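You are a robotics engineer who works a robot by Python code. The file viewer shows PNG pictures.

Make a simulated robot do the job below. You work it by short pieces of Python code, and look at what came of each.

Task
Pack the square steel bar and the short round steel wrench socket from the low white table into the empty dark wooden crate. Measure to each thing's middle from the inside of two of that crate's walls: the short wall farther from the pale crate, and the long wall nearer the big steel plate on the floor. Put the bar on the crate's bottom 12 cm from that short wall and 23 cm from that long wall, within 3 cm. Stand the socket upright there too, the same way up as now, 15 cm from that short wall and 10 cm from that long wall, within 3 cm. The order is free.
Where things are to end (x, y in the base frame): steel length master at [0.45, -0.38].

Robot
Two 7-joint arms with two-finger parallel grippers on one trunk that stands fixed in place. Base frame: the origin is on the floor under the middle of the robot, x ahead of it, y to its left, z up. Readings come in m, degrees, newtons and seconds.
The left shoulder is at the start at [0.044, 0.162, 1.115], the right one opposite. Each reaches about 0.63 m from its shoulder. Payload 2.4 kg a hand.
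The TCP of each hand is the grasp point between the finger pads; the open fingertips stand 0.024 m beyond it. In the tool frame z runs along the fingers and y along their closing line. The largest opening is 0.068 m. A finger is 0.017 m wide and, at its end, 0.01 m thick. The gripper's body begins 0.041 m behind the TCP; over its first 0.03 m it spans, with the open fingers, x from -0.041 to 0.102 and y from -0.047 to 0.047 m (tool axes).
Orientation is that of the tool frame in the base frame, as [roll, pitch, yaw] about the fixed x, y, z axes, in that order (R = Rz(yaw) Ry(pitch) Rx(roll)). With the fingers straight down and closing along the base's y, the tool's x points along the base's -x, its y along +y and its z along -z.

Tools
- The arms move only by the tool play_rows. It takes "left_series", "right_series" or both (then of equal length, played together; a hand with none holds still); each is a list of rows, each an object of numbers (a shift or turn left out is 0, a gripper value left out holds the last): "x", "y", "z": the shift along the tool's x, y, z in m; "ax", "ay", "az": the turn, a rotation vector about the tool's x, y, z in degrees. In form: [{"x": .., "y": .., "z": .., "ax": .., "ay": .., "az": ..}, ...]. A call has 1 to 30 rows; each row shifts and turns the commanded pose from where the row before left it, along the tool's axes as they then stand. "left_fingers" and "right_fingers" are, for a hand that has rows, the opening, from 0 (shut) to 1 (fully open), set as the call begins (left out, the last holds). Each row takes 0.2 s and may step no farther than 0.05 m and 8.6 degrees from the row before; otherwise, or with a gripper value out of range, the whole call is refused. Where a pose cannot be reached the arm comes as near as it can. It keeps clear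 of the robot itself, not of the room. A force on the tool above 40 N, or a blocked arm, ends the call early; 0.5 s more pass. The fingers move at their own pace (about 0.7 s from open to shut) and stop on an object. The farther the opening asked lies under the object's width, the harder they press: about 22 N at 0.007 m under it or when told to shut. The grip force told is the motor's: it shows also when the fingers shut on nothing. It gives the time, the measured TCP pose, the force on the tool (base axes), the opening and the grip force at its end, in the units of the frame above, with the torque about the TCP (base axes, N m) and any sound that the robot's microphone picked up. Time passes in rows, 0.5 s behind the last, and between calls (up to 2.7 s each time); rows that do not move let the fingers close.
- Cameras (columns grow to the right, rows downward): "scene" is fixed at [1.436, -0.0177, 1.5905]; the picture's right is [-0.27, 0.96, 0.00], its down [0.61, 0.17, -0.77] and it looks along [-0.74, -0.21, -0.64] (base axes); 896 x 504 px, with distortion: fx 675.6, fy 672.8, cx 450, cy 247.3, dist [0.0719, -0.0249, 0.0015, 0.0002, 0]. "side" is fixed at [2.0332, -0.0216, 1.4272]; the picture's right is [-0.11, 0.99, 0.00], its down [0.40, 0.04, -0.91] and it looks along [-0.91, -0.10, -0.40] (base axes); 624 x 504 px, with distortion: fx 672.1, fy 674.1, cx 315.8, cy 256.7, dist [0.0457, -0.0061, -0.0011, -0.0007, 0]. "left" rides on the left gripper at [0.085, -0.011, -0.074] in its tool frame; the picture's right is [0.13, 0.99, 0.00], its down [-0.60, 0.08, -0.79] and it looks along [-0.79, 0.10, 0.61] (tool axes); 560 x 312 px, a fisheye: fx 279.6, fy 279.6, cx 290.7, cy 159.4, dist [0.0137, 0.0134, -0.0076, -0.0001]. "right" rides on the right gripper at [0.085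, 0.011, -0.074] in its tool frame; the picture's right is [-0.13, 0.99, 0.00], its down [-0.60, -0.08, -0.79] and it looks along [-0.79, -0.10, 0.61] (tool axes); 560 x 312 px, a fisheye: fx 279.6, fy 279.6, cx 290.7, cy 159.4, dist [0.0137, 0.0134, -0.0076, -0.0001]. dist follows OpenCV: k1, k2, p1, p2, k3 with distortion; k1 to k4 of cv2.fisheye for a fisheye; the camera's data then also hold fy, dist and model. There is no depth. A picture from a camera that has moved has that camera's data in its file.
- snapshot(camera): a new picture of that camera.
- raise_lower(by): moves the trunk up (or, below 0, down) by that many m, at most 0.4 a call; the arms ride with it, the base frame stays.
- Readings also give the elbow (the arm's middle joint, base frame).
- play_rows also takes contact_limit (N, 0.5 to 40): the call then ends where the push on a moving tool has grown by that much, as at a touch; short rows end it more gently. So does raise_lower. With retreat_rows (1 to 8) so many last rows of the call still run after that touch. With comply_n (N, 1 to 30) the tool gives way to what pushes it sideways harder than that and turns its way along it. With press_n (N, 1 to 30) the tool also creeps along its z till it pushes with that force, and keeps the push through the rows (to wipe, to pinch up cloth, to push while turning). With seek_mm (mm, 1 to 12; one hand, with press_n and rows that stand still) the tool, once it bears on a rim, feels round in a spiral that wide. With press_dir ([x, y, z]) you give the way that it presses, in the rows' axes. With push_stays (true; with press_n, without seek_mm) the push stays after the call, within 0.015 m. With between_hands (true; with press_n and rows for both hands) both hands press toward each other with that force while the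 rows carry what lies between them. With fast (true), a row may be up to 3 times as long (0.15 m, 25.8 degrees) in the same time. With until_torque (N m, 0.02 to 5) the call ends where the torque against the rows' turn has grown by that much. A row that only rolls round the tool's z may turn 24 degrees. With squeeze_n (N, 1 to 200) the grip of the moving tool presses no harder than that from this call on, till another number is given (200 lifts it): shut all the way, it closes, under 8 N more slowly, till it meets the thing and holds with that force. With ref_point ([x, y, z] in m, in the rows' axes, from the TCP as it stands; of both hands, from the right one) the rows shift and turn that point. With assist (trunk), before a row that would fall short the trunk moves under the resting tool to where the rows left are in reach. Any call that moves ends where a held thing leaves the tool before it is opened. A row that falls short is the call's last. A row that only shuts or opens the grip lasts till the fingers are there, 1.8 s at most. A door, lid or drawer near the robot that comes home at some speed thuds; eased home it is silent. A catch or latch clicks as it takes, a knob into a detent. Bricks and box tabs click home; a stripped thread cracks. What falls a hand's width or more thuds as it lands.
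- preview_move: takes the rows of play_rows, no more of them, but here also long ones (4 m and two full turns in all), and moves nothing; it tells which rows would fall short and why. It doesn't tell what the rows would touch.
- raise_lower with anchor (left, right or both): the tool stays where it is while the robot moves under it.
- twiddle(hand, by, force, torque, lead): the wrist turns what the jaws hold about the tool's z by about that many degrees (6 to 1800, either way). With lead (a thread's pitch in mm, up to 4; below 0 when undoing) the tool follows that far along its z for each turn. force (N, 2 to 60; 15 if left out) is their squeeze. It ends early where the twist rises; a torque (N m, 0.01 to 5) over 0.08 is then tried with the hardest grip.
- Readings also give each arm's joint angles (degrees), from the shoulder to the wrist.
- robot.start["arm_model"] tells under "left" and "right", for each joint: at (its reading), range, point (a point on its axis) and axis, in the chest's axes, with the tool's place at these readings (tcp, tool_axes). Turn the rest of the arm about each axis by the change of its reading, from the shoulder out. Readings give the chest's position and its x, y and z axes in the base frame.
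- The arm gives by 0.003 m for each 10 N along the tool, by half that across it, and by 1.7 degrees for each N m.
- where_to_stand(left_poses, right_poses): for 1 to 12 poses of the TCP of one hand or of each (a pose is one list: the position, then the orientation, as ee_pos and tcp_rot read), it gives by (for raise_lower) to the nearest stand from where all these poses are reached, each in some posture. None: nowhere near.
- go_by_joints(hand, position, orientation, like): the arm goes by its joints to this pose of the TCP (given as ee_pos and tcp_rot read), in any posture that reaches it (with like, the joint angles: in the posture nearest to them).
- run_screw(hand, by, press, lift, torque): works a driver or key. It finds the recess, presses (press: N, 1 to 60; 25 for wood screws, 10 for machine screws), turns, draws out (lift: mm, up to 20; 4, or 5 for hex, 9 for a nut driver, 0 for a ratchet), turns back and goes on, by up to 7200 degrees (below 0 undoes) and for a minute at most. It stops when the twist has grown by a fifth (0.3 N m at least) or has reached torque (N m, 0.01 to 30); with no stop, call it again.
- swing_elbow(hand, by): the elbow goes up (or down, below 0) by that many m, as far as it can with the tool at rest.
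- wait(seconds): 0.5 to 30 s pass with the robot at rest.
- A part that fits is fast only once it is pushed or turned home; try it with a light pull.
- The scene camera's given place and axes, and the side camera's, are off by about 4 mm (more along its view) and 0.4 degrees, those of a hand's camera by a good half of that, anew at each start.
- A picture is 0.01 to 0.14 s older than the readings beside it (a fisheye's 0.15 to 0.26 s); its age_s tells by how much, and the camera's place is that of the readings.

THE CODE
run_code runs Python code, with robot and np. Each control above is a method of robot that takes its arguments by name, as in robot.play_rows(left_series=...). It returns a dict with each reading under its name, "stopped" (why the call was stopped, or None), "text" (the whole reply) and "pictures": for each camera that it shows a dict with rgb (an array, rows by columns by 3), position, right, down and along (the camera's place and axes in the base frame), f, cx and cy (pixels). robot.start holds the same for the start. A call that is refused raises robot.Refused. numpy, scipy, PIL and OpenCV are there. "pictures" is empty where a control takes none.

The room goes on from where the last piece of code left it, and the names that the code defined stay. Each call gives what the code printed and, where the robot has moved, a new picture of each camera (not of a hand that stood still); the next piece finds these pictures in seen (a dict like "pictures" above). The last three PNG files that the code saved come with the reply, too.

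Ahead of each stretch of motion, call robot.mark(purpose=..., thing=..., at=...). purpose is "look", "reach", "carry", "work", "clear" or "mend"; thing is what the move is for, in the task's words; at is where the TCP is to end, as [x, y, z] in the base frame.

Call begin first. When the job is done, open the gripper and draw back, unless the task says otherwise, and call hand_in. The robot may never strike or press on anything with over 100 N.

Request:
begin()

```text
The code runs in /workdir/runs/start0.
t: 0.0
left_ee_pos: [0.326, -0.0087, 0.8873]
left_tcp_rot: [179.9, -0.1, -180.0]
left_force: [-0.7, 0.6, -1.0]
left_wrist_torque: [0.02, 0.01, -0.01]
left_finger_gap: 0.0678
left_finger_force: 0.0
left_joint angles: [56.2, 9.9, -58.2, 101.4, 52.2, -115.5, 71.3]
left_elbow: [0.2375, 0.1811, 0.9722]
right_ee_pos: [0.18, -0.2089, 0.8136]
right_tcp_rot: [180.0, -0.1, -179.9]
right_force: [-0.9, 0.3, -0.2]
right_wrist_torque: [0.02, 0.03, 0.0]
right_finger_gap: 0.068
right_finger_force: 0.0
right_joint angles: [-4.0, 71.7, -30.6, 143.2, 46.5, -82.9, 59.5]
right_elbow: [0.0515, -0.3861, 1.0249]
trunk travel left (down, up): [-0.33, 0.52]
chest position: [0.0276, -0.0018, 1.1179]
chest axes: [[0.9949, 0.0006, -0.1006], [-0.0004, 1.0, 0.0017], [0.1006, -0.0016, 0.9949]]
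at 0 s; pictures: scene, right, left, side
```

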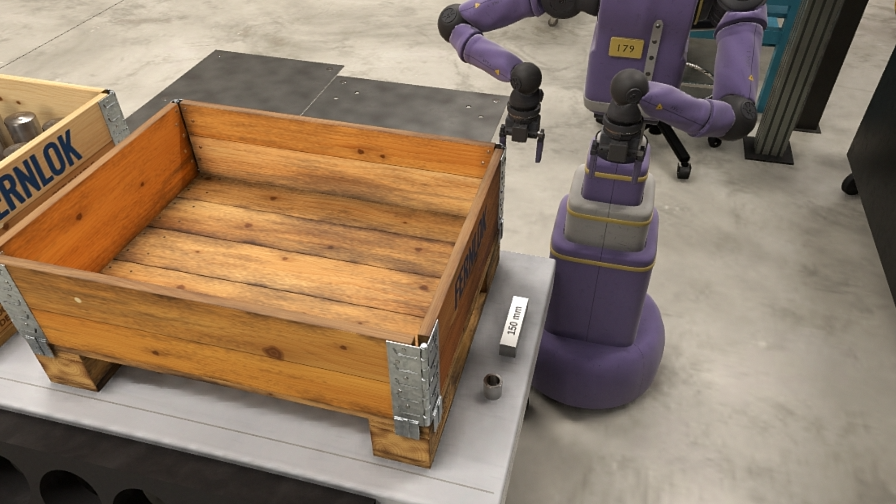

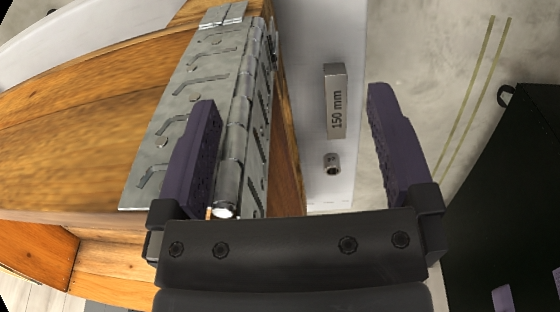

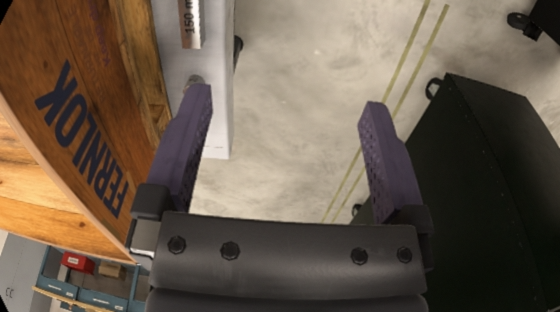

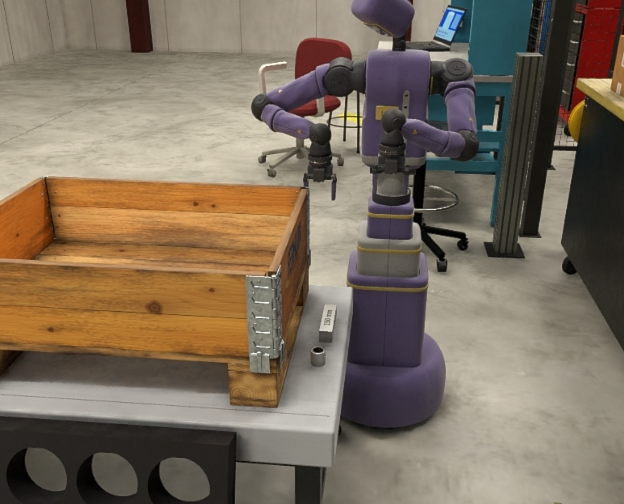

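```python
import cv2, json
from PIL import Image
S=robot.start
print(S.keys())
for k,v in S['pictures'].items():
    print(k,{a:(b if a!='rgb' else b.shape) for a,b in v.items()})
print(S['arm_model'])
def crop(rgb,x0,y0,x1,y1,s,name):
    im=cv2.resize(rgb[y0:y1,x0:x1],None,fx=s,fy=s,interpolation=cv2.INTER_CUBIC)
    Image.fromarray(im).save(name)
P=S['pictures']
crop(P['scene']['rgb'],0,0,896,504,2,'a.png')
crop(P['side']['rgb'],0,0,624,504,2,'b.png')
crop(P['right']['rgb'],0,0,560,312,3,'c.png')
```

```text
dict_keys(['stopped', 'text', 't', 'left_ee_pos', 'left_tcp_rot', 'left_force', 'left_wrist_torque', 'left_finger_gap', 'left_finger_force', 'left_joint angles', 'left_elbow', 'right_ee_pos', 'right_tcp_rot', 'right_force', 'right_wrist_torque', 'right_finger_gap', 'right_finger_force', 'right_joint angles', 'right_elbow', 'trunk travel left (down, up)', 'chest position', 'chest axes', 'pictures', 'arm_model'])
scene {'position': array([ 1.436 , -0.0177,  1.5905]), 'right': array([-0.2683,  0.9633,  0.    ]), 'down': array([ 0.6148,  0.1712, -0.7699]), 'along': array([-0.7416, -0.2066, -0.6382]), 'f': 675.6, 'cx': 450.0, 'cy': 247.3, 'fy': 672.8, 'dist': array([ 0.0719, -0.0249,  0.0015,  0.0002,  0.    ]), 'model': 'radial', 'age_s': 0.123, 'rgb': (504, 896, 3)}
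right {'position': array([ 0.097 , -0.1977,  0.8868]), 'right': array([ 1.265e-01,  9.919e-01, -2.000e-04]), 'down': array([ 0.6054, -0.0771,  0.7921]), 'along': array([ 0.7858, -0.1003, -0.6103]), 'f': 279.6, 'cx': 290.7, 'cy': 159.4, 'fy': 279.6, 'dist': array([ 0.0137,  0.0134, -0.0076, -0.0001]), 'model': 'fisheye', 'age_s': 0.183, 'rgb': (312, 560, 3)}
left {'position': array([ 0.2426, -0.0192,  0.9623]), 'right': array([-1.293e-01,  9.916e-01,  1.000e-04]), 'down': array([0.6049, 0.0788, 0.7924]), 'along': array([ 0.7858,  0.1026, -0.61  ]), 'f': 279.6, 'cx': 290.7, 'cy': 159.4, 'fy': 279.6, 'dist': array([ 0.0137,  0.0134, -0.0076, -0.0001]), 'model': 'fisheye', 'age_s': 0.207, 'rgb': (312, 560, 3)}
side {'position': array([ 2.0332, -0.0216,  1.4272]), 'right': array([-0.1075,  0.9942,  0.    ]), 'down': array([ 0.4014,  0.0434, -0.9149]), 'along': array([-0.9096, -0.0984, -0.4038]), 'f': 672.1, 'cx': 315.8, 'cy': 256.7, 'fy': 674.1, 'dist': array([ 0.0457, -0.0061, -0.0011, -0.0007,  0.    ]), 'model': 'radial', 'age_s': 0.129, 'rgb': (504, 624, 3)}
{'left': {'at': [56.19, 9.95, -58.2, 101.38, 52.23, -115.46, 71.29], 'range': [[-66.0, 170.0], [-23.0, 147.0], [-147.0, 147.0], [2.0, 144.0], [-164.0, 164.0], [-115.0, 115.0], [-172.0, 172.0]], 'point': [[0.0158, 0.103, -0.0002], [0.0158, 0.1641, -0.0003], [0.0747, 0.1764, -0.0394], [0.2229, 0.1833, -0.1213], [0.2634, 0.123, -0.101], [0.3, -0.0052, -0.032], [0.3057, -0.0053, -0.0867]], 'axis': [[-0.0002, -1.0, 0.0017], [0.5534, 0.0013, 0.8329], [-0.8204, -0.1717, 0.5453], [-0.3946, -0.5202, -0.7574], [-0.2438, 0.854, -0.4595], [-0.942, -0.3212, -0.0972], [-0.1034, 0.0023, 0.9946]], 'slides': [False, False, False, False, False, False, False], 'tcp': [0.3171, -0.0056, -0.1971], 'tool_axes': [[-0.9946, -0.0004, -0.1034],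 [-0.0002, 1.0, -0.0023], [0.1034, -0.0023, -0.9946]]}, 'right': {'at': [-4.01, 71.73, -30.56, 143.22, 46.52, -82.91, 59.51], 'range': [[-66.0, 170.0], [-23.0, 147.0], [-147.0, 147.0], [2.0, 144.0], [-164.0, 164.0], [-115.0, 115.0], [-172.0, 172.0]], 'point': [[0.0158, -0.0992, 0.0002], [0.0158, -0.1604, 0.0003], [0.0143, -0.2285, -0.022], [0.0325, -0.3835, -0.0883], [0.0857, -0.3346, -0.1097], [0.1626, -0.2061, -0.1207], [0.1682, -0.2062, -0.1754]], 'axis': [[-0.0002, -1.0, 0.0017], [-0.9978, 0.0003, 0.0662], [-0.0209, -0.9501, -0.3112], [0.5614, -0.2687, 0.7827], [0.5121, 0.8558, -0.0734], [0.858, -0.5057, 0.0902], [0.103, -0.0027, -0.9947]], 'slides': [False, False, False, False, False, False, False], 'tcp': [0.1797, -0.2065, -0.2858], 'tool_axes': [[-0.9947, -0.0019, -0.103], [-0.0016, 1.0, -0.0029], [0.103, -0.0027, -0.9947]]}}
at 0 s; pictures: a.png, b.png, c.png
```

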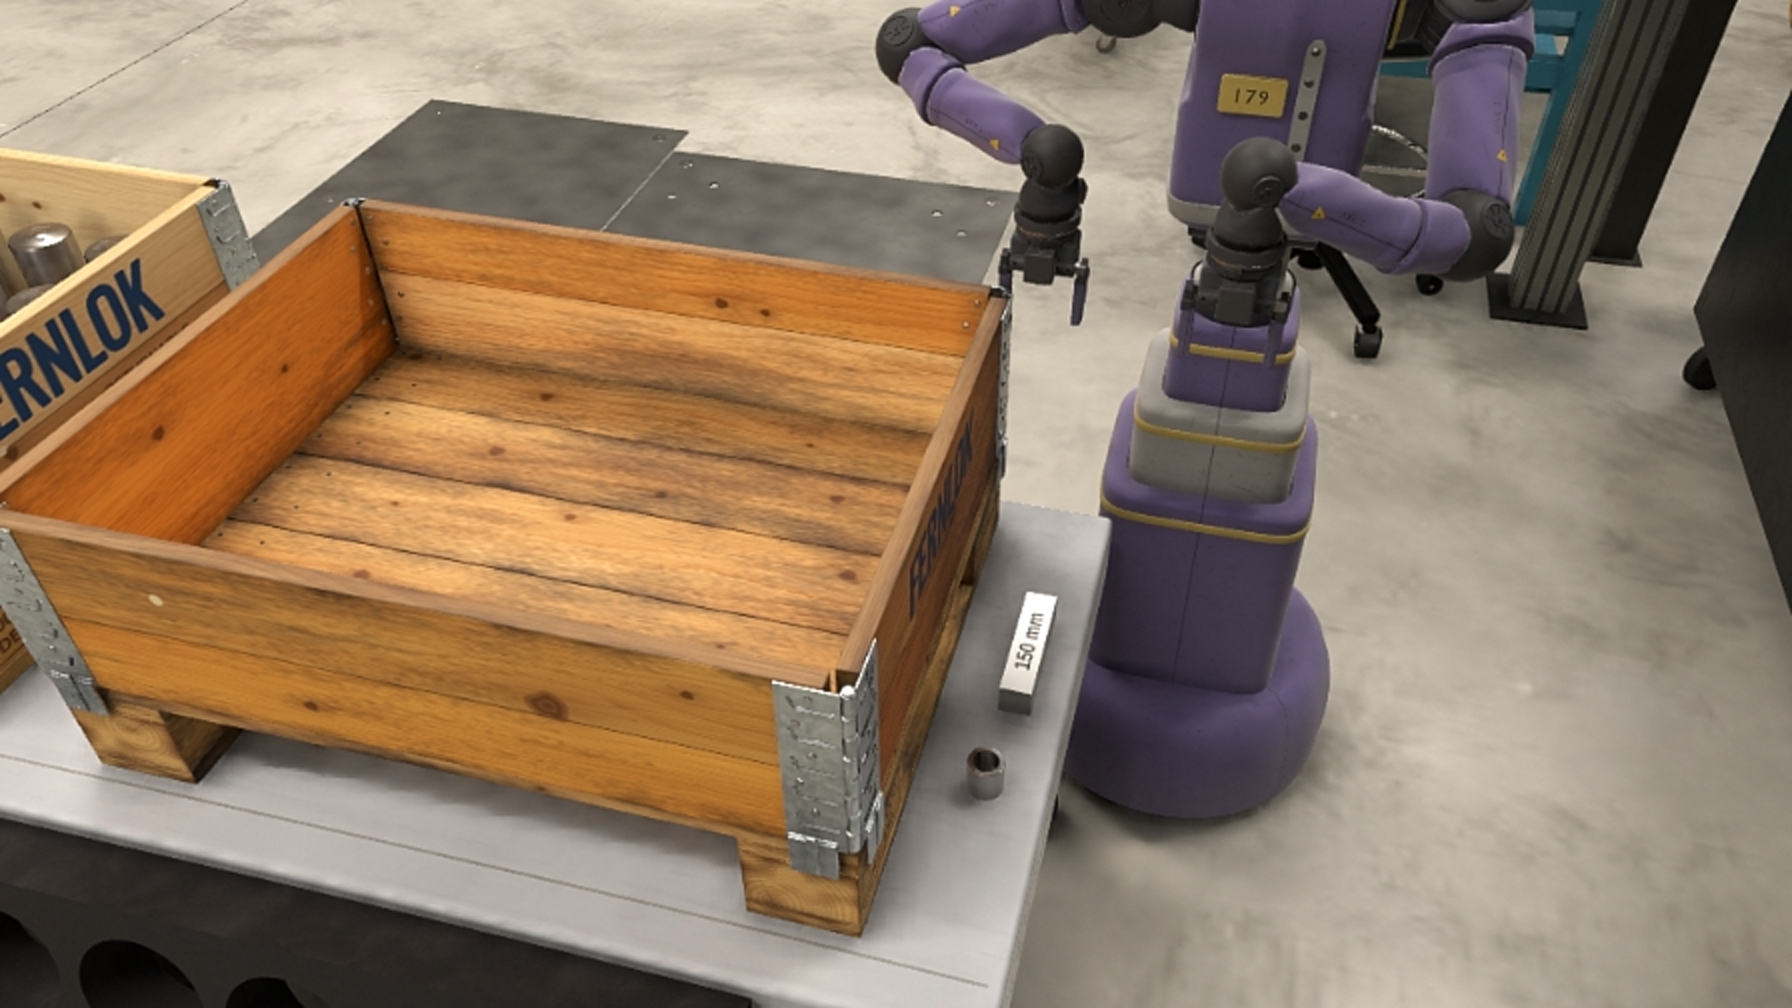

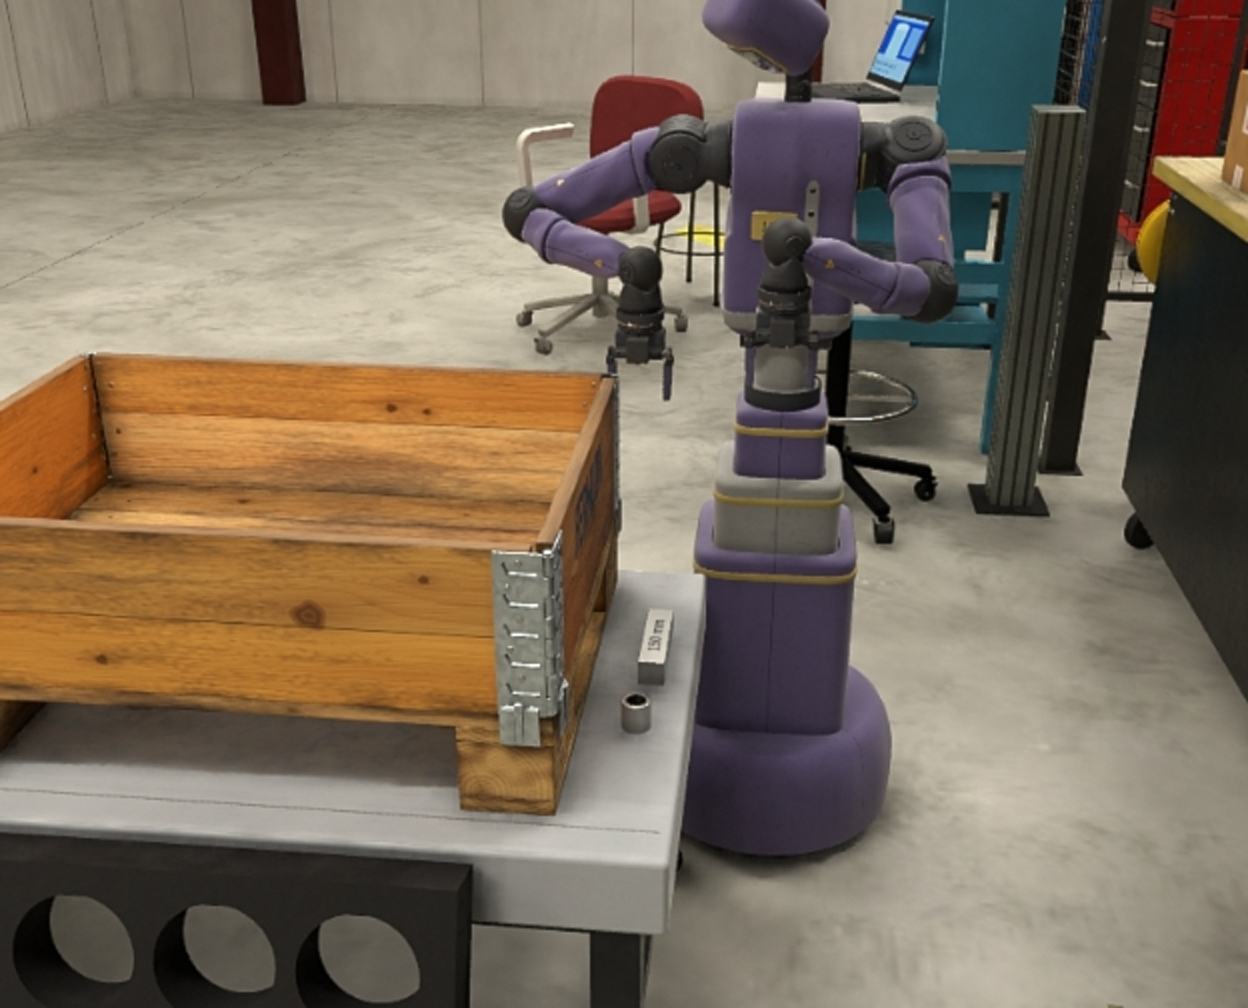

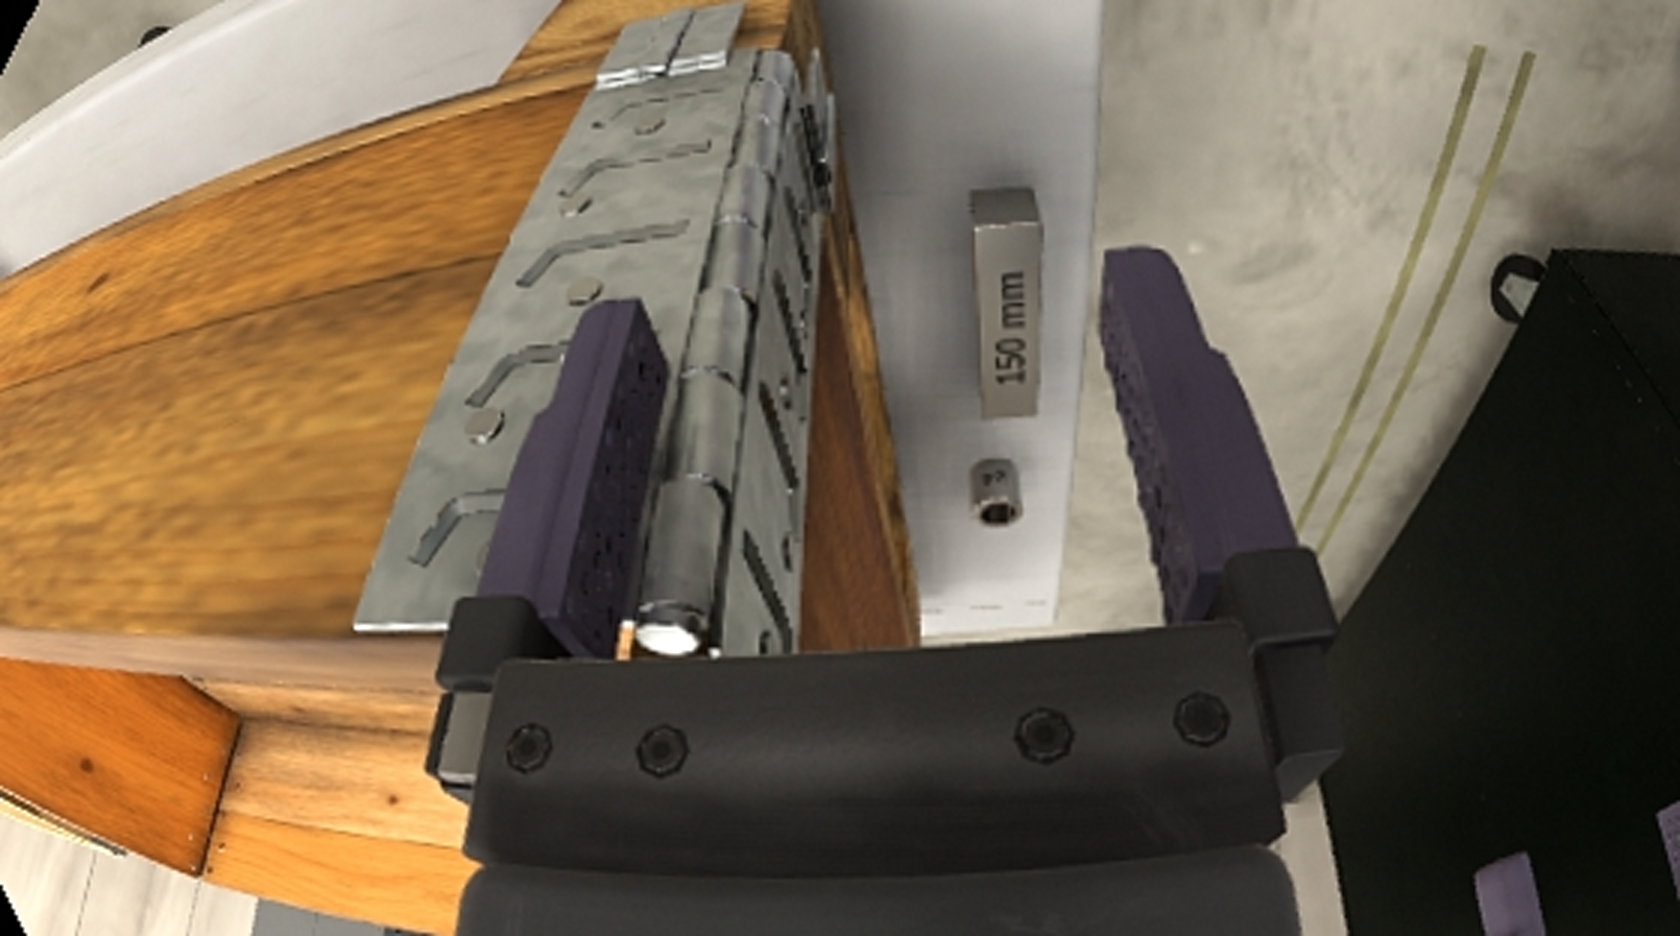

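```python
from scipy.spatial.transform import Rotation as Rot
from scipy.optimize import least_squares
def Kof(c): return np.array([[c['f'],0,c['cx']],[0,c.get('fy',c['f']),c['cy']],[0,0,1.]])
def Rof(c):
    R=np.array([c['right'],c['down'],c['along']]).T
    u,_,vt=np.linalg.svd(R); return u@vt
def ray(c,uv):
    p=np.array(uv,float).reshape(1,1,2)
    if c['model']=='fisheye': q=cv2.fisheye.undistortPoints(p,Kof(c),np.array(c['dist'],float))
    else: q=cv2.undistortPoints(p,Kof(c),np.array(c['dist'],float))
    d=Rof(c)@np.array([q[0,0,0],q[0,0,1],1]); return np.array(c['position']),d/np.linalg.norm(d)
def proj(c,X):
    X=np.array(X,float).reshape(-1,3)
    Y=(X-c['position'])@Rof(c)
    if c['model']=='fisheye':
        r=np.hypot(Y[:,0],Y[:,1]); th=np.arctan2(r,Y[:,2]); k=c['dist']
        td=th*(1+k[0]*th**2+k[1]*th**4+k[2]*th**6+k[3]*th**8)
        return np.c_[c['f']*td*Y[:,0]/r+c['cx'],c['fy']*td*Y[:,1]/r+c['cy']]
    q,_=cv2.projectPoints(Y.reshape(-1,1,3),np.zeros(3),np.zeros(3),Kof(c),np.array(c['dist'],float))
    return q.reshape(-1,2)
def onz(c,uv,z):
    o,d=ray(c,uv); return o+d*(z-o[2])/d[2]
def tri(obs):
    A=np.zeros((3,3));b=np.zeros(3)
    for c,uv in obs:
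        o,d=ray(c,uv);M=np.eye(3)-np.outer(d,d);A+=M;b+=M@o
    X=np.linalg.solve(A,b)
    r=least_squares(lambda X:np.concatenate([proj(c,X)[0]-uv for c,uv in obs]),X)
    return r.x.round(4),r.fun.round(1)
def zoom(c,x0,y0,x1,y1,s,pts=None,step=10):
    im=cv2.resize(c['rgb'][y0:y1,x0:x1],None,fx=s,fy=s,interpolation=cv2.INTER_CUBIC).copy()
    for x in range((x0//step+1)*step,x1,step):
        X=int((x-x0+.5)*s); cv2.line(im,(X,0),(X,8),(0,255,255),1); cv2.putText(im,str(x),(X-12,20),0,.4,(0,255,255),1)
    for y in range((y0//step+1)*step,y1,step):
        Y=int((y-y0+.5)*s); cv2.line(im,(0,Y),(8,Y),(0,255,255),1); cv2.putText(im,str(y),(10,Y+4),0,.4,(0,255,255),1)
    if pts is not None:
        for u,v in pts:
            cv2.circle(im,(int((u-x0+.5)*s),int((v-y0+.5)*s)),2,(255,0,0),-1)
    return im
def save(name,*ims):
    h=max(i.shape[0] for i in ims)
    Image.fromarray(np.hstack([np.pad(i,((0,h-i.shape[0]),(0,4),(0,0))) for i in ims])).save(name)
sc,sd,cr,cl=P['scene'],P['side'],P['right'],P['left']
save('a.png',zoom(sc,470,285,550,410,8),zoom(sd,295,290,355,380,11))
save('b.png',zoom(cr,305,50,365,190,7),zoom(cl,165,0,225,110,9))
save('c.png',zoom(sc,395,310,455,370,8),zoom(sd,240,250,300,310,8),zoom(sc,475,125,525,185,8),zoom(sd,285,170,325,230,8))
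```

```text
at 0 s; pictures: a.png, b.png, c.png
```

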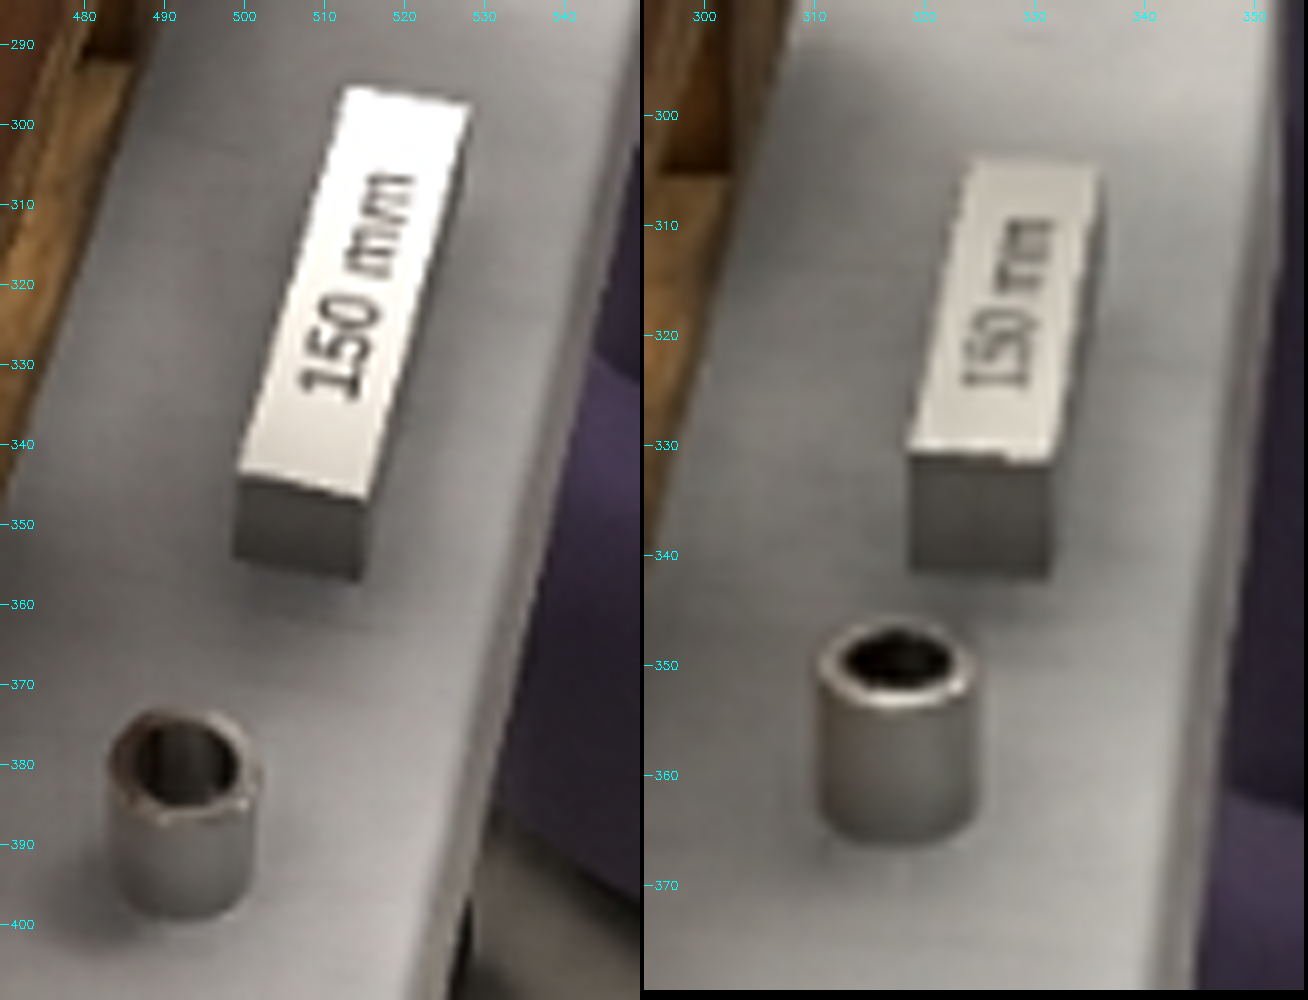

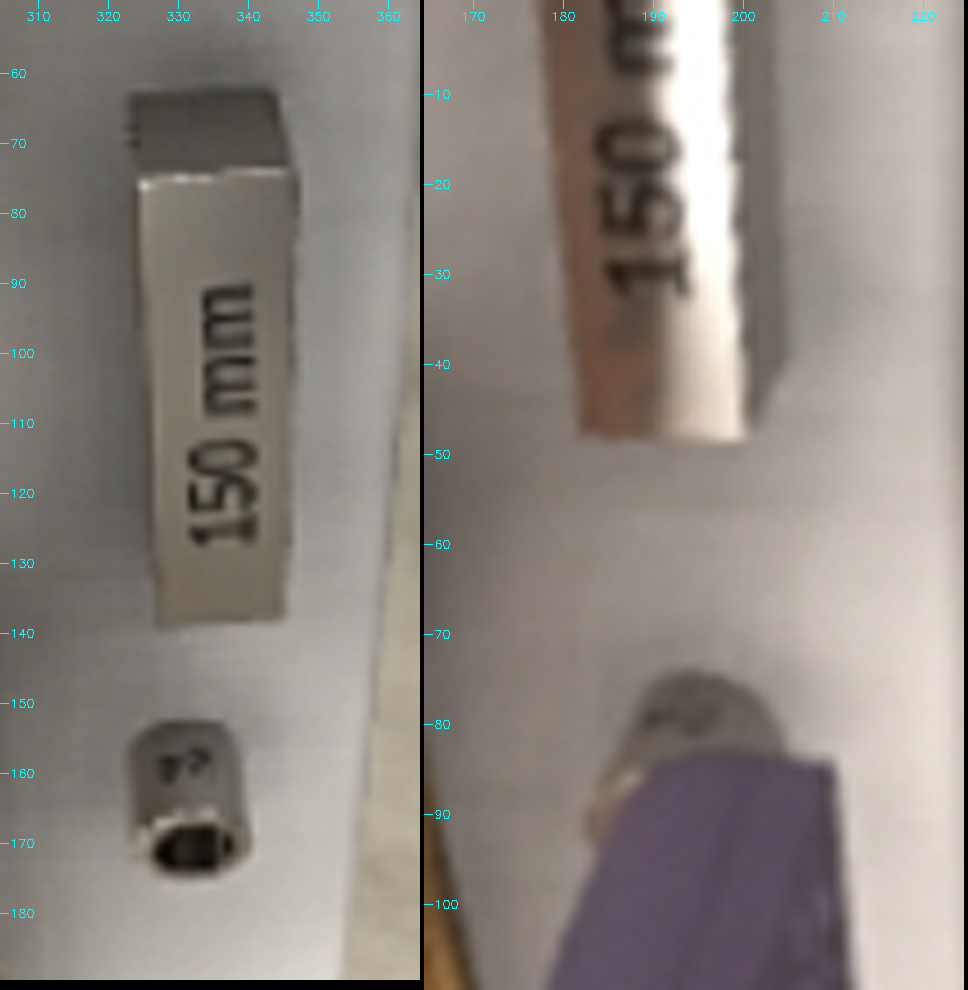

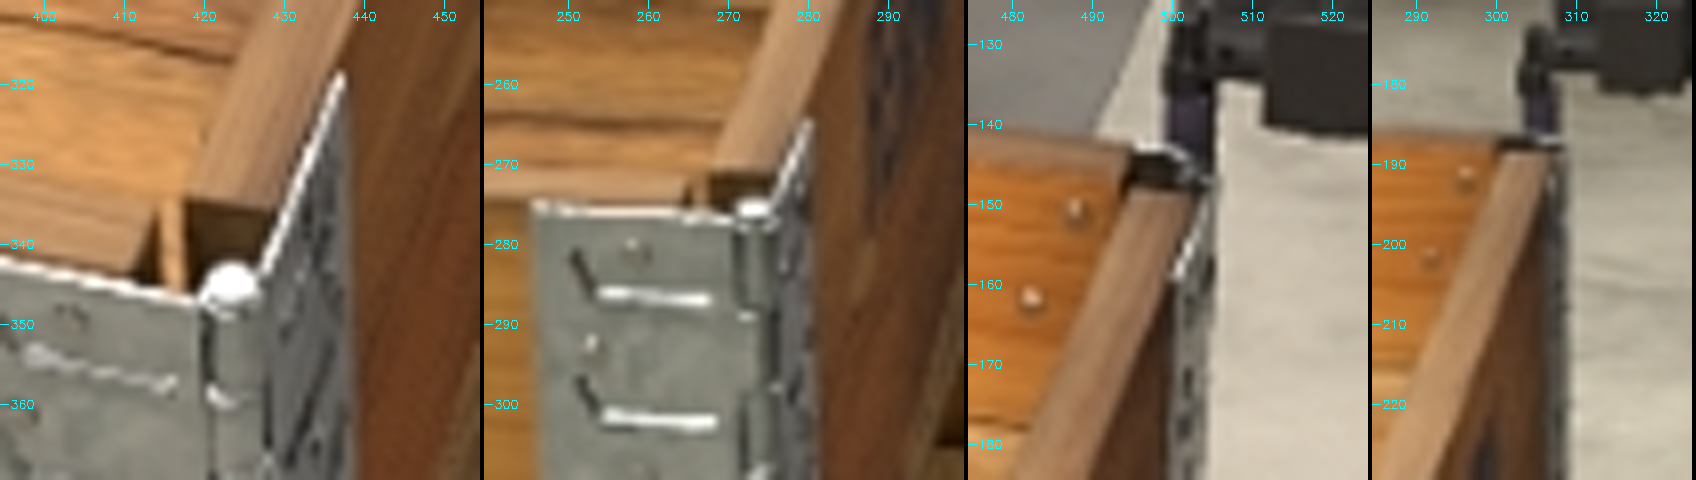

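```python
def px(X,Y,x0,y0,s,off=0): return np.array([(X-off)/s+x0-.5,Y/s+y0-.5])
A=lambda X,Y:px(X,Y,470,285,8); B=lambda X,Y:px(X,Y,295,290,11,644); C=lambda X,Y:px(X,Y,305,50,7); D=lambda X,Y:px(X,Y,165,0,9,424)
obs={
'bar near -y':[(sc,A(345,86)),(sd,B(972,157)),(cr,C(138,182))],
'bar near +y':[(sc,A(471,104)),(sd,B(1100,163)),(cr,C(293,171))],
'bar far -y':[(sc,A(238,471)),(sd,B(908,450)),(cr,C(156,630)),(cl,D(582,435))],
'bar far +y':[(sc,A(368,498)),(sd,B(1053,460)),(cr,C(286,620)),(cl,D(748,441))],
'sock top':[(sc,A(185,765)),(sd,B(897,662)),(cr,C(192,846))],
'hinge far':[(sc,px(231,283,395,310,8)),(sd,px(753,208,240,250,8,484))],
'hinge near':[(sc,px(1188,165,475,125,8,968)),(sd,px(1548,141,285,170,8,1372)),(cr,px(668,637,0,0,3))],
'inner far':[(sc,px(186,198,395,310,8)),(sd,px(708,170,240,250,8,484))],
'inner near':[(sc,px(1130,188,475,125,8,968)),(sd,px(1507,151,285,170,8,1372))],
}
for k,v in obs.items(): print(k,*tri(v))
save('a.png',zoom(sc,160,85,230,195,8),zoom(sd,20,165,80,260,8))
save('b.png',zoom(cr,0,180,280,312,5))
save('c.png',zoom(cl,0,0,280,312,3))
```

```text
bar near -y [ 0.3452 -0.1784  0.5395] [-1.   1.5  0.5 -2.   0.2 -0.4]
bar near +y [ 0.3446 -0.1445  0.5403] [-1.7  1.7  0.8 -2.3  0.5 -0.5]
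bar far -y [ 0.4939 -0.1782  0.5383] [-1.9  1.7  1.  -2.1  0.9  0.1 -0.1 -0.8]
bar far +y [ 0.4941 -0.1436  0.5384] [-1.7  1.8  0.9 -2.3  0.5  0.2  0.2 -0.8]
sock top [ 0.5913 -0.17    0.5394] [-1.8  1.3  1.3 -2.1  0.6 -0.8]
hinge far [ 0.7774 -0.2445  0.822 ] [-0.9 -0.3  1.3  0.3]
hinge near [ 0.2012 -0.2419  0.8322] [ 2.   2.6  1.6 -0.6 -0.8  0.3]
inner far [ 0.761  -0.2589  0.8244] [-1.1 -0.4  1.5  0.4]
inner near [ 0.1938 -0.263   0.8236] [ 0.2  0.1 -0.2 -0.1]
at 0 s; pictures: a.png, b.png, c.png
```

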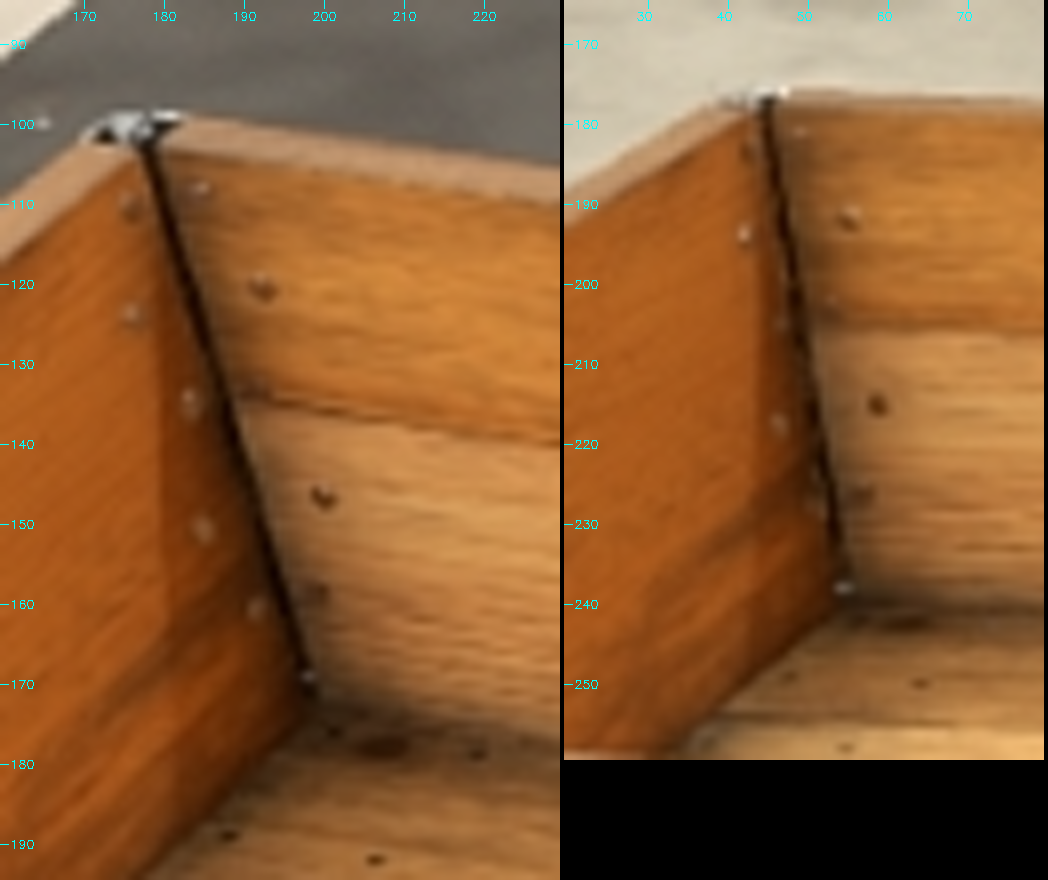

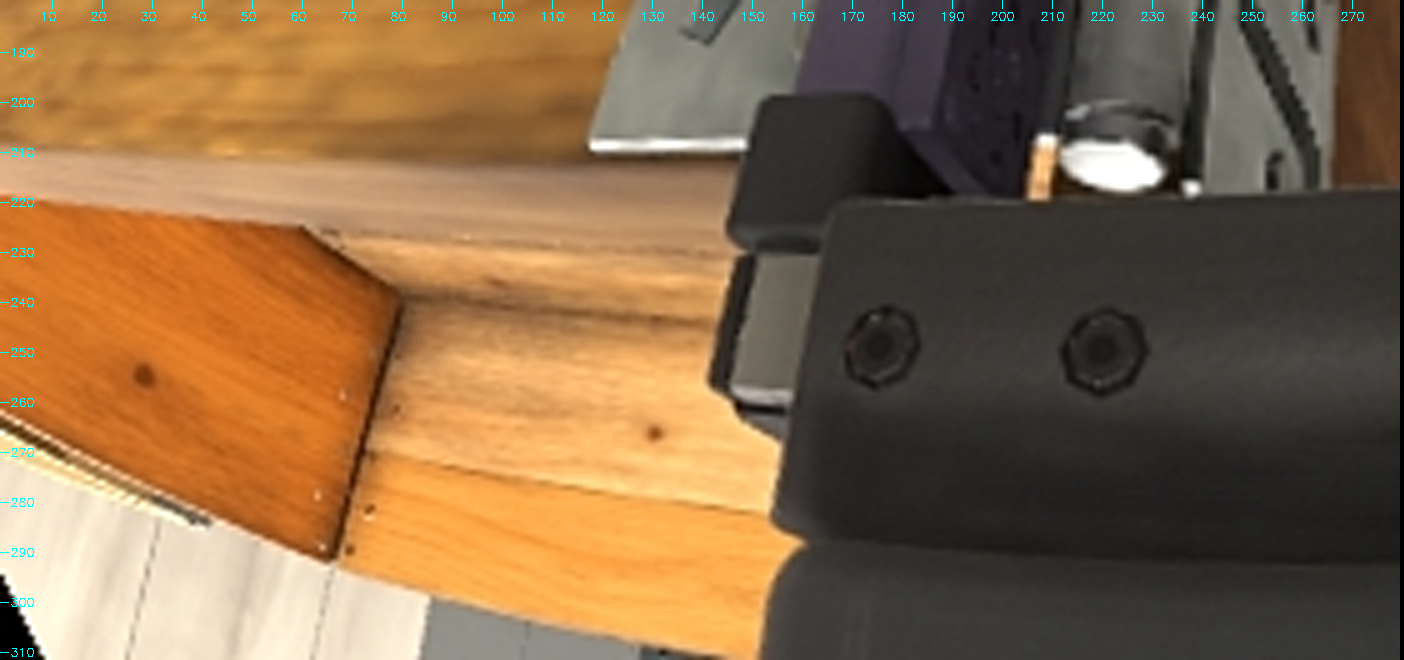

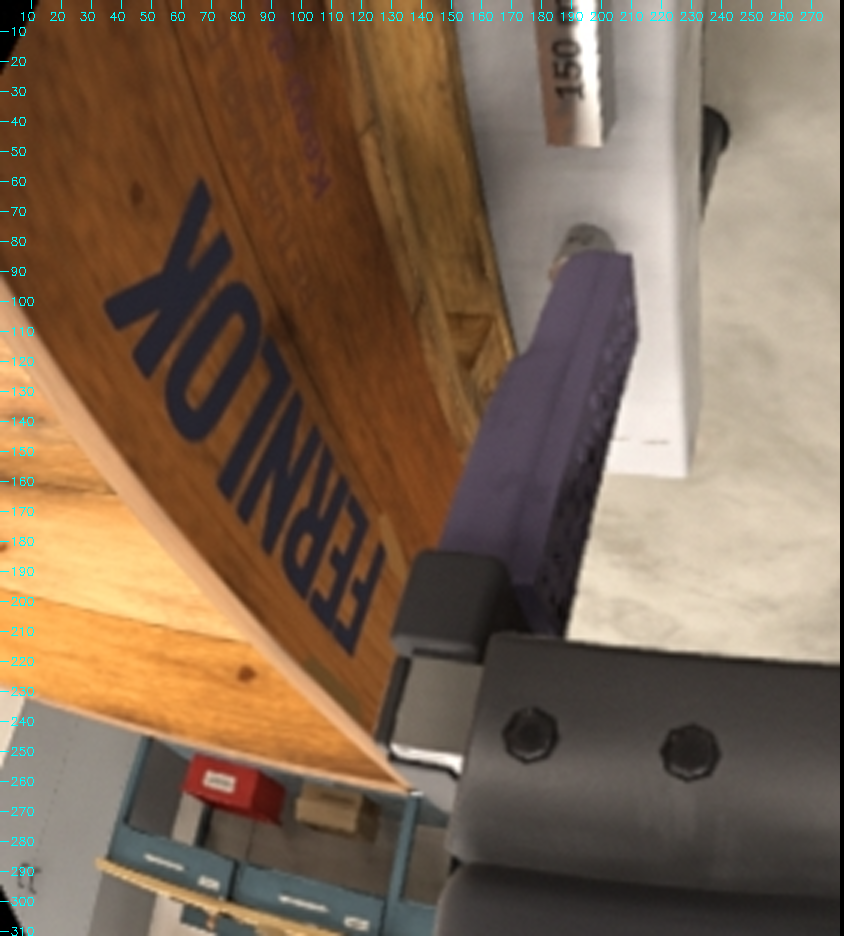

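```python
cams={'sc':sc,'sd':sd,'cr':cr,'cl':cl}
E=lambda X,Y:px(X,Y,160,85,8); F=lambda X,Y:px(X,Y,20,165,8,564); G=lambda X,Y:px(X,Y,0,180,5)
names=['bx','by','byaw','bw','bh','tz','sx','sy','sh','cx','cy','cyaw','cw','cL','ctop','cbot','hx','hy','hz']
x0=np.array([.42,-.161,0,.034,.03,.51,.591,-.17,.035,.22,-.26,0,.56,.76,.83,.63,.015,.015,0])
def model(p):
    d=dict(zip(names,p)); o=[]
    def Rz(a): return Rot.from_euler('z',a).as_matrix()
    b=lambda i,j,k: np.array([d['bx'],d['by'],d['tz']])+Rz(d['byaw'])@np.array([i*.075,j*d['bw']/2,k*d['bh']])
    cc=lambda x,y,z: np.array([d['cx'],d['cy'],0])+Rz(d['cyaw'])@np.array([x,y,z])
    nm={id(v):k for k,v in cams.items()}
    def add(X,l):
        for c,uv in l:o.append((nm[id(c)],X,uv))
    add(b(-1,-1,1),obs['bar near -y']);add(b(-1,1,1),obs['bar near +y']);add(b(1,-1,1),obs['bar far -y']);add(b(1,1,1),obs['bar far +y'])
    add(b(1,-1,0),[(sc,A(233,555)),(sd,B(909,570))]);add(b(1,1,0),[(sc,A(362,581)),(sd,B(1050,579))])
    add(b(-1,-1,0),[(cr,C(128,94))]);add(b(-1,1,0),[(cr,C(276,88))])
    add(np.array([d['sx'],d['sy'],d['tz']+d['sh']]),obs['sock top'])
    add(cc(d['cw']+d['hx'],d['hy'],d['ctop']+d['hz']),obs['hinge far']);add(cc(-d['hx'],d['hy'],d['ctop']+d['hz']),obs['hinge near'][1:])
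    add(cc(d['cw']-.003,0,d['ctop']),obs['inner far']);add(cc(0.003,0,d['ctop']),obs['inner near'])
    add(cc(0,-d['cL'],d['ctop']),[(sc,E(148,146)),(sd,F(766,106))])
    add(cc(0,-d['cL'],d['cbot']),[(sc,E(312,705)),(sd,F(845,605))])
    add(cc(d['cw'],-d['cL'],d['cbot']),[(cr,G(402,295))])
    add(cc(d['cw'],-d['cL'],d['ctop']),[(cr,G(332,560))])
    return o
def adj(c,q):
    c=dict(c);R=Rot.from_rotvec(q[3:]).as_matrix()@Rof(c);c['position']=c['position']+q[:3];c['right'],c['down'],c['along']=R.T;return c
sig=np.concatenate([[.004]*3+[.007]*3]*2+[[.0025]*3+[.004]*3]*2)
def res(v):
    p=v[:len(names)];q=v[len(names):]
    cs={k:adj(c,q[6*i:6*i+6]) for i,(k,c) in enumerate(cams.items())}
    return np.concatenate([(proj(cs[k],X)[0]-uv)/.6 for k,X,uv in model(p)]+[q/sig,[(p[16]-p[17])/.001,p[18]/.002]])
r=least_squares(res,np.r_[x0,np.zeros(24)],loss='soft_l1')
sd_=np.sqrt(np.diag(np.linalg.inv(r.jac.T@r.jac)))
for n,a,s in zip(names,r.x,sd_):print(n,round(a,4),round(s,4))
Q=r.x[len(names):].reshape(4,6);print(Q.round(4));print((r.fun*.6).round(1))
cs={k:adj(c,Q[i]) for i,(k,c) in enumerate(cams.items())}
M=dict(zip(names,r.x))
zt=M['tz']
print('sock width',np.linalg.norm(onz(cs['sc'],A(108,765),zt+M['sh'])-onz(cs['sc'],A(262,767),zt+M['sh'])),np.linalg.norm(onz(cs['sd'],B(815,665),zt+M['sh'])-onz(cs['sd'],B(981,665),zt+M['sh'])))
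print('table corner',onz(cs['sc'],(555,259),zt),onz(cs['sd'],(334,434),zt), onz(cs['cr'],(60,10),zt))
print('plate',[onz(cs['sc'],p,0) for p in [(216,50),(344,65),(505,95)]])
```

```text
bx 0.423 0.0022
by -0.1599 0.0022
byaw 0.0012 0.0054
bw 0.0345 0.0006
bh 0.033 0.001
tz 0.5014 0.0034
sx 0.5971 0.0026
sy -0.169 0.0024
sh 0.0354 0.0014
cx 0.218 0.003
cy -0.2568 0.0023
cyaw -0.0002 0.0028
cw 0.5598 0.003
cL 0.7586 0.003
ctop 0.8312 0.0027
cbot 0.6363 0.0033
hx 0.0147 0.0013
hy 0.0146 0.0011
hz -0.0009 0.0012
[[ 0.0024 -0.0026  0.003  -0.0041 -0.0077 -0.0058]
 [-0.0015 -0.      0.0002  0.0032 -0.0002 -0.0002]
 [-0.0004 -0.0004 -0.0007  0.     -0.0008  0.006 ]
 [ 0.0001  0.0014 -0.0003  0.0015  0.      0.001 ]]
[ 0.4 -0.3 -0.4  0.   0.1 -0.5 -0.1  0.2  0.1  0.1  0.4 -0.4 -0.1  0.1
  0.  -0.   0.3  0.3  0.   0.1  0.  -0.  -0.1 -0.2 -0.3  0.4  0.1 -0.1
 -0.1  0.1 -0.1 -0.1 -0.1  0.2  0.  -0.1 -0.3  0.4 -0.2 -0.2  0.1  0.
  0.1  0.  -0.2  0.  -0.1 -0.1 -0.1 -0.3  0.6  0.1 -0.  -0.  -0.3 -0.2
  0.1  0.1  0.5 -0.  -0.2  0.2 -0.4  0.  -0.3  0.4  0.2  0.   0.3 -0.3
  0.6 -0.   0.   0.1  0.4 -0.4  0.4 -0.3 -0.7 -0.5 -0.2 -0.   0.   0.3
 -0.  -0.  -0.1 -0.1 -0.2  0.  -0.1  0.9  0.   0.3 -0.1  0.2  0.   0.1
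  0.  -0.3]
sock width 0.03771622801326027 0.037655684558931556
table corner [ 0.16246355 -0.10734285  0.50142036] [ 0.87175989 -0.10476144  0.50142036] [ 0.14814621 -0.58577975  0.50142036]
plate [array([-1.71203828, -2.23675745,  0.        ]), array([-1.72327211, -1.4823761 ,  0.        ]), array([-1.6068458 , -0.57471685,  0.        ])]
at 0 s; pictures: none, as the robot has not moved
```

```python
def Rtool(pitch=0,yaw=0,lean=0):
    # fingers down, then tilted forward by pitch, leaned about x, turned by yaw
    return Rot.from_euler('z',yaw,degrees=True)*Rot.from_euler('x',lean,degrees=True)*Rot.from_euler('y',-pitch,degrees=True)*Rot.from_euler('xyz',[180,0,180],degrees=True)
def pose(p,R): return [float(a) for a in p]+[float(a) for a in R.as_euler('xyz',degrees=True)]
for nm,p in [('bar',(.423,-.16,.53)),('sock',(.597,-.169,.53)),('barT',(.448,-.377,.665)),('sockT',(.318,-.407,.665))]:
    for pit in [0,15,30,45,60]:
        for h in ['right','left']:
            try:
                r=robot.where_to_stand(**{h+'_poses':[pose(p,Rtool(pit))]})
                print(nm,pit,h,r['text'][:300].replace('\n',' | '))
            except robot.Refused as e: print(nm,pit,h,'ref',e)
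```

```text
bar 0 right by: -0.3
bar 0 left by: None
bar 15 right by: -0.2
bar 15 left by: None
bar 30 right by: -0.2
bar 30 left by: -0.3
bar 45 right by: -0.2
bar 45 left by: -0.3
bar 60 right by: -0.2
bar 60 left by: -0.3
sock 0 right by: None
sock 0 left by: None
sock 15 right by: None
sock 15 left by: None
sock 30 right by: -0.3
sock 30 left by: None
sock 45 right by: -0.3
sock 45 left by: None
sock 60 right by: -0.3
sock 60 left by: None
barT 0 right by: -0.3
barT 0 left by: None
barT 15 right by: -0.3
barT 15 left by: None
barT 30 right by: -0.2
barT 30 left by: None
barT 45 right by: -0.2
barT 45 left by: None
barT 60 right by: -0.2
barT 60 left by: None
sockT 0 right by: -0.2
sockT 0 left by: None
sockT 15 right by: -0.2
sockT 15 left by: None
sockT 30 right by: -0.1
sockT 30 left by: None
sockT 45 right by: -0.1
sockT 45 left by: None
sockT 60 right by: -0.2
sockT 60 left by: None
at 0 s; pictures: scene, side
```

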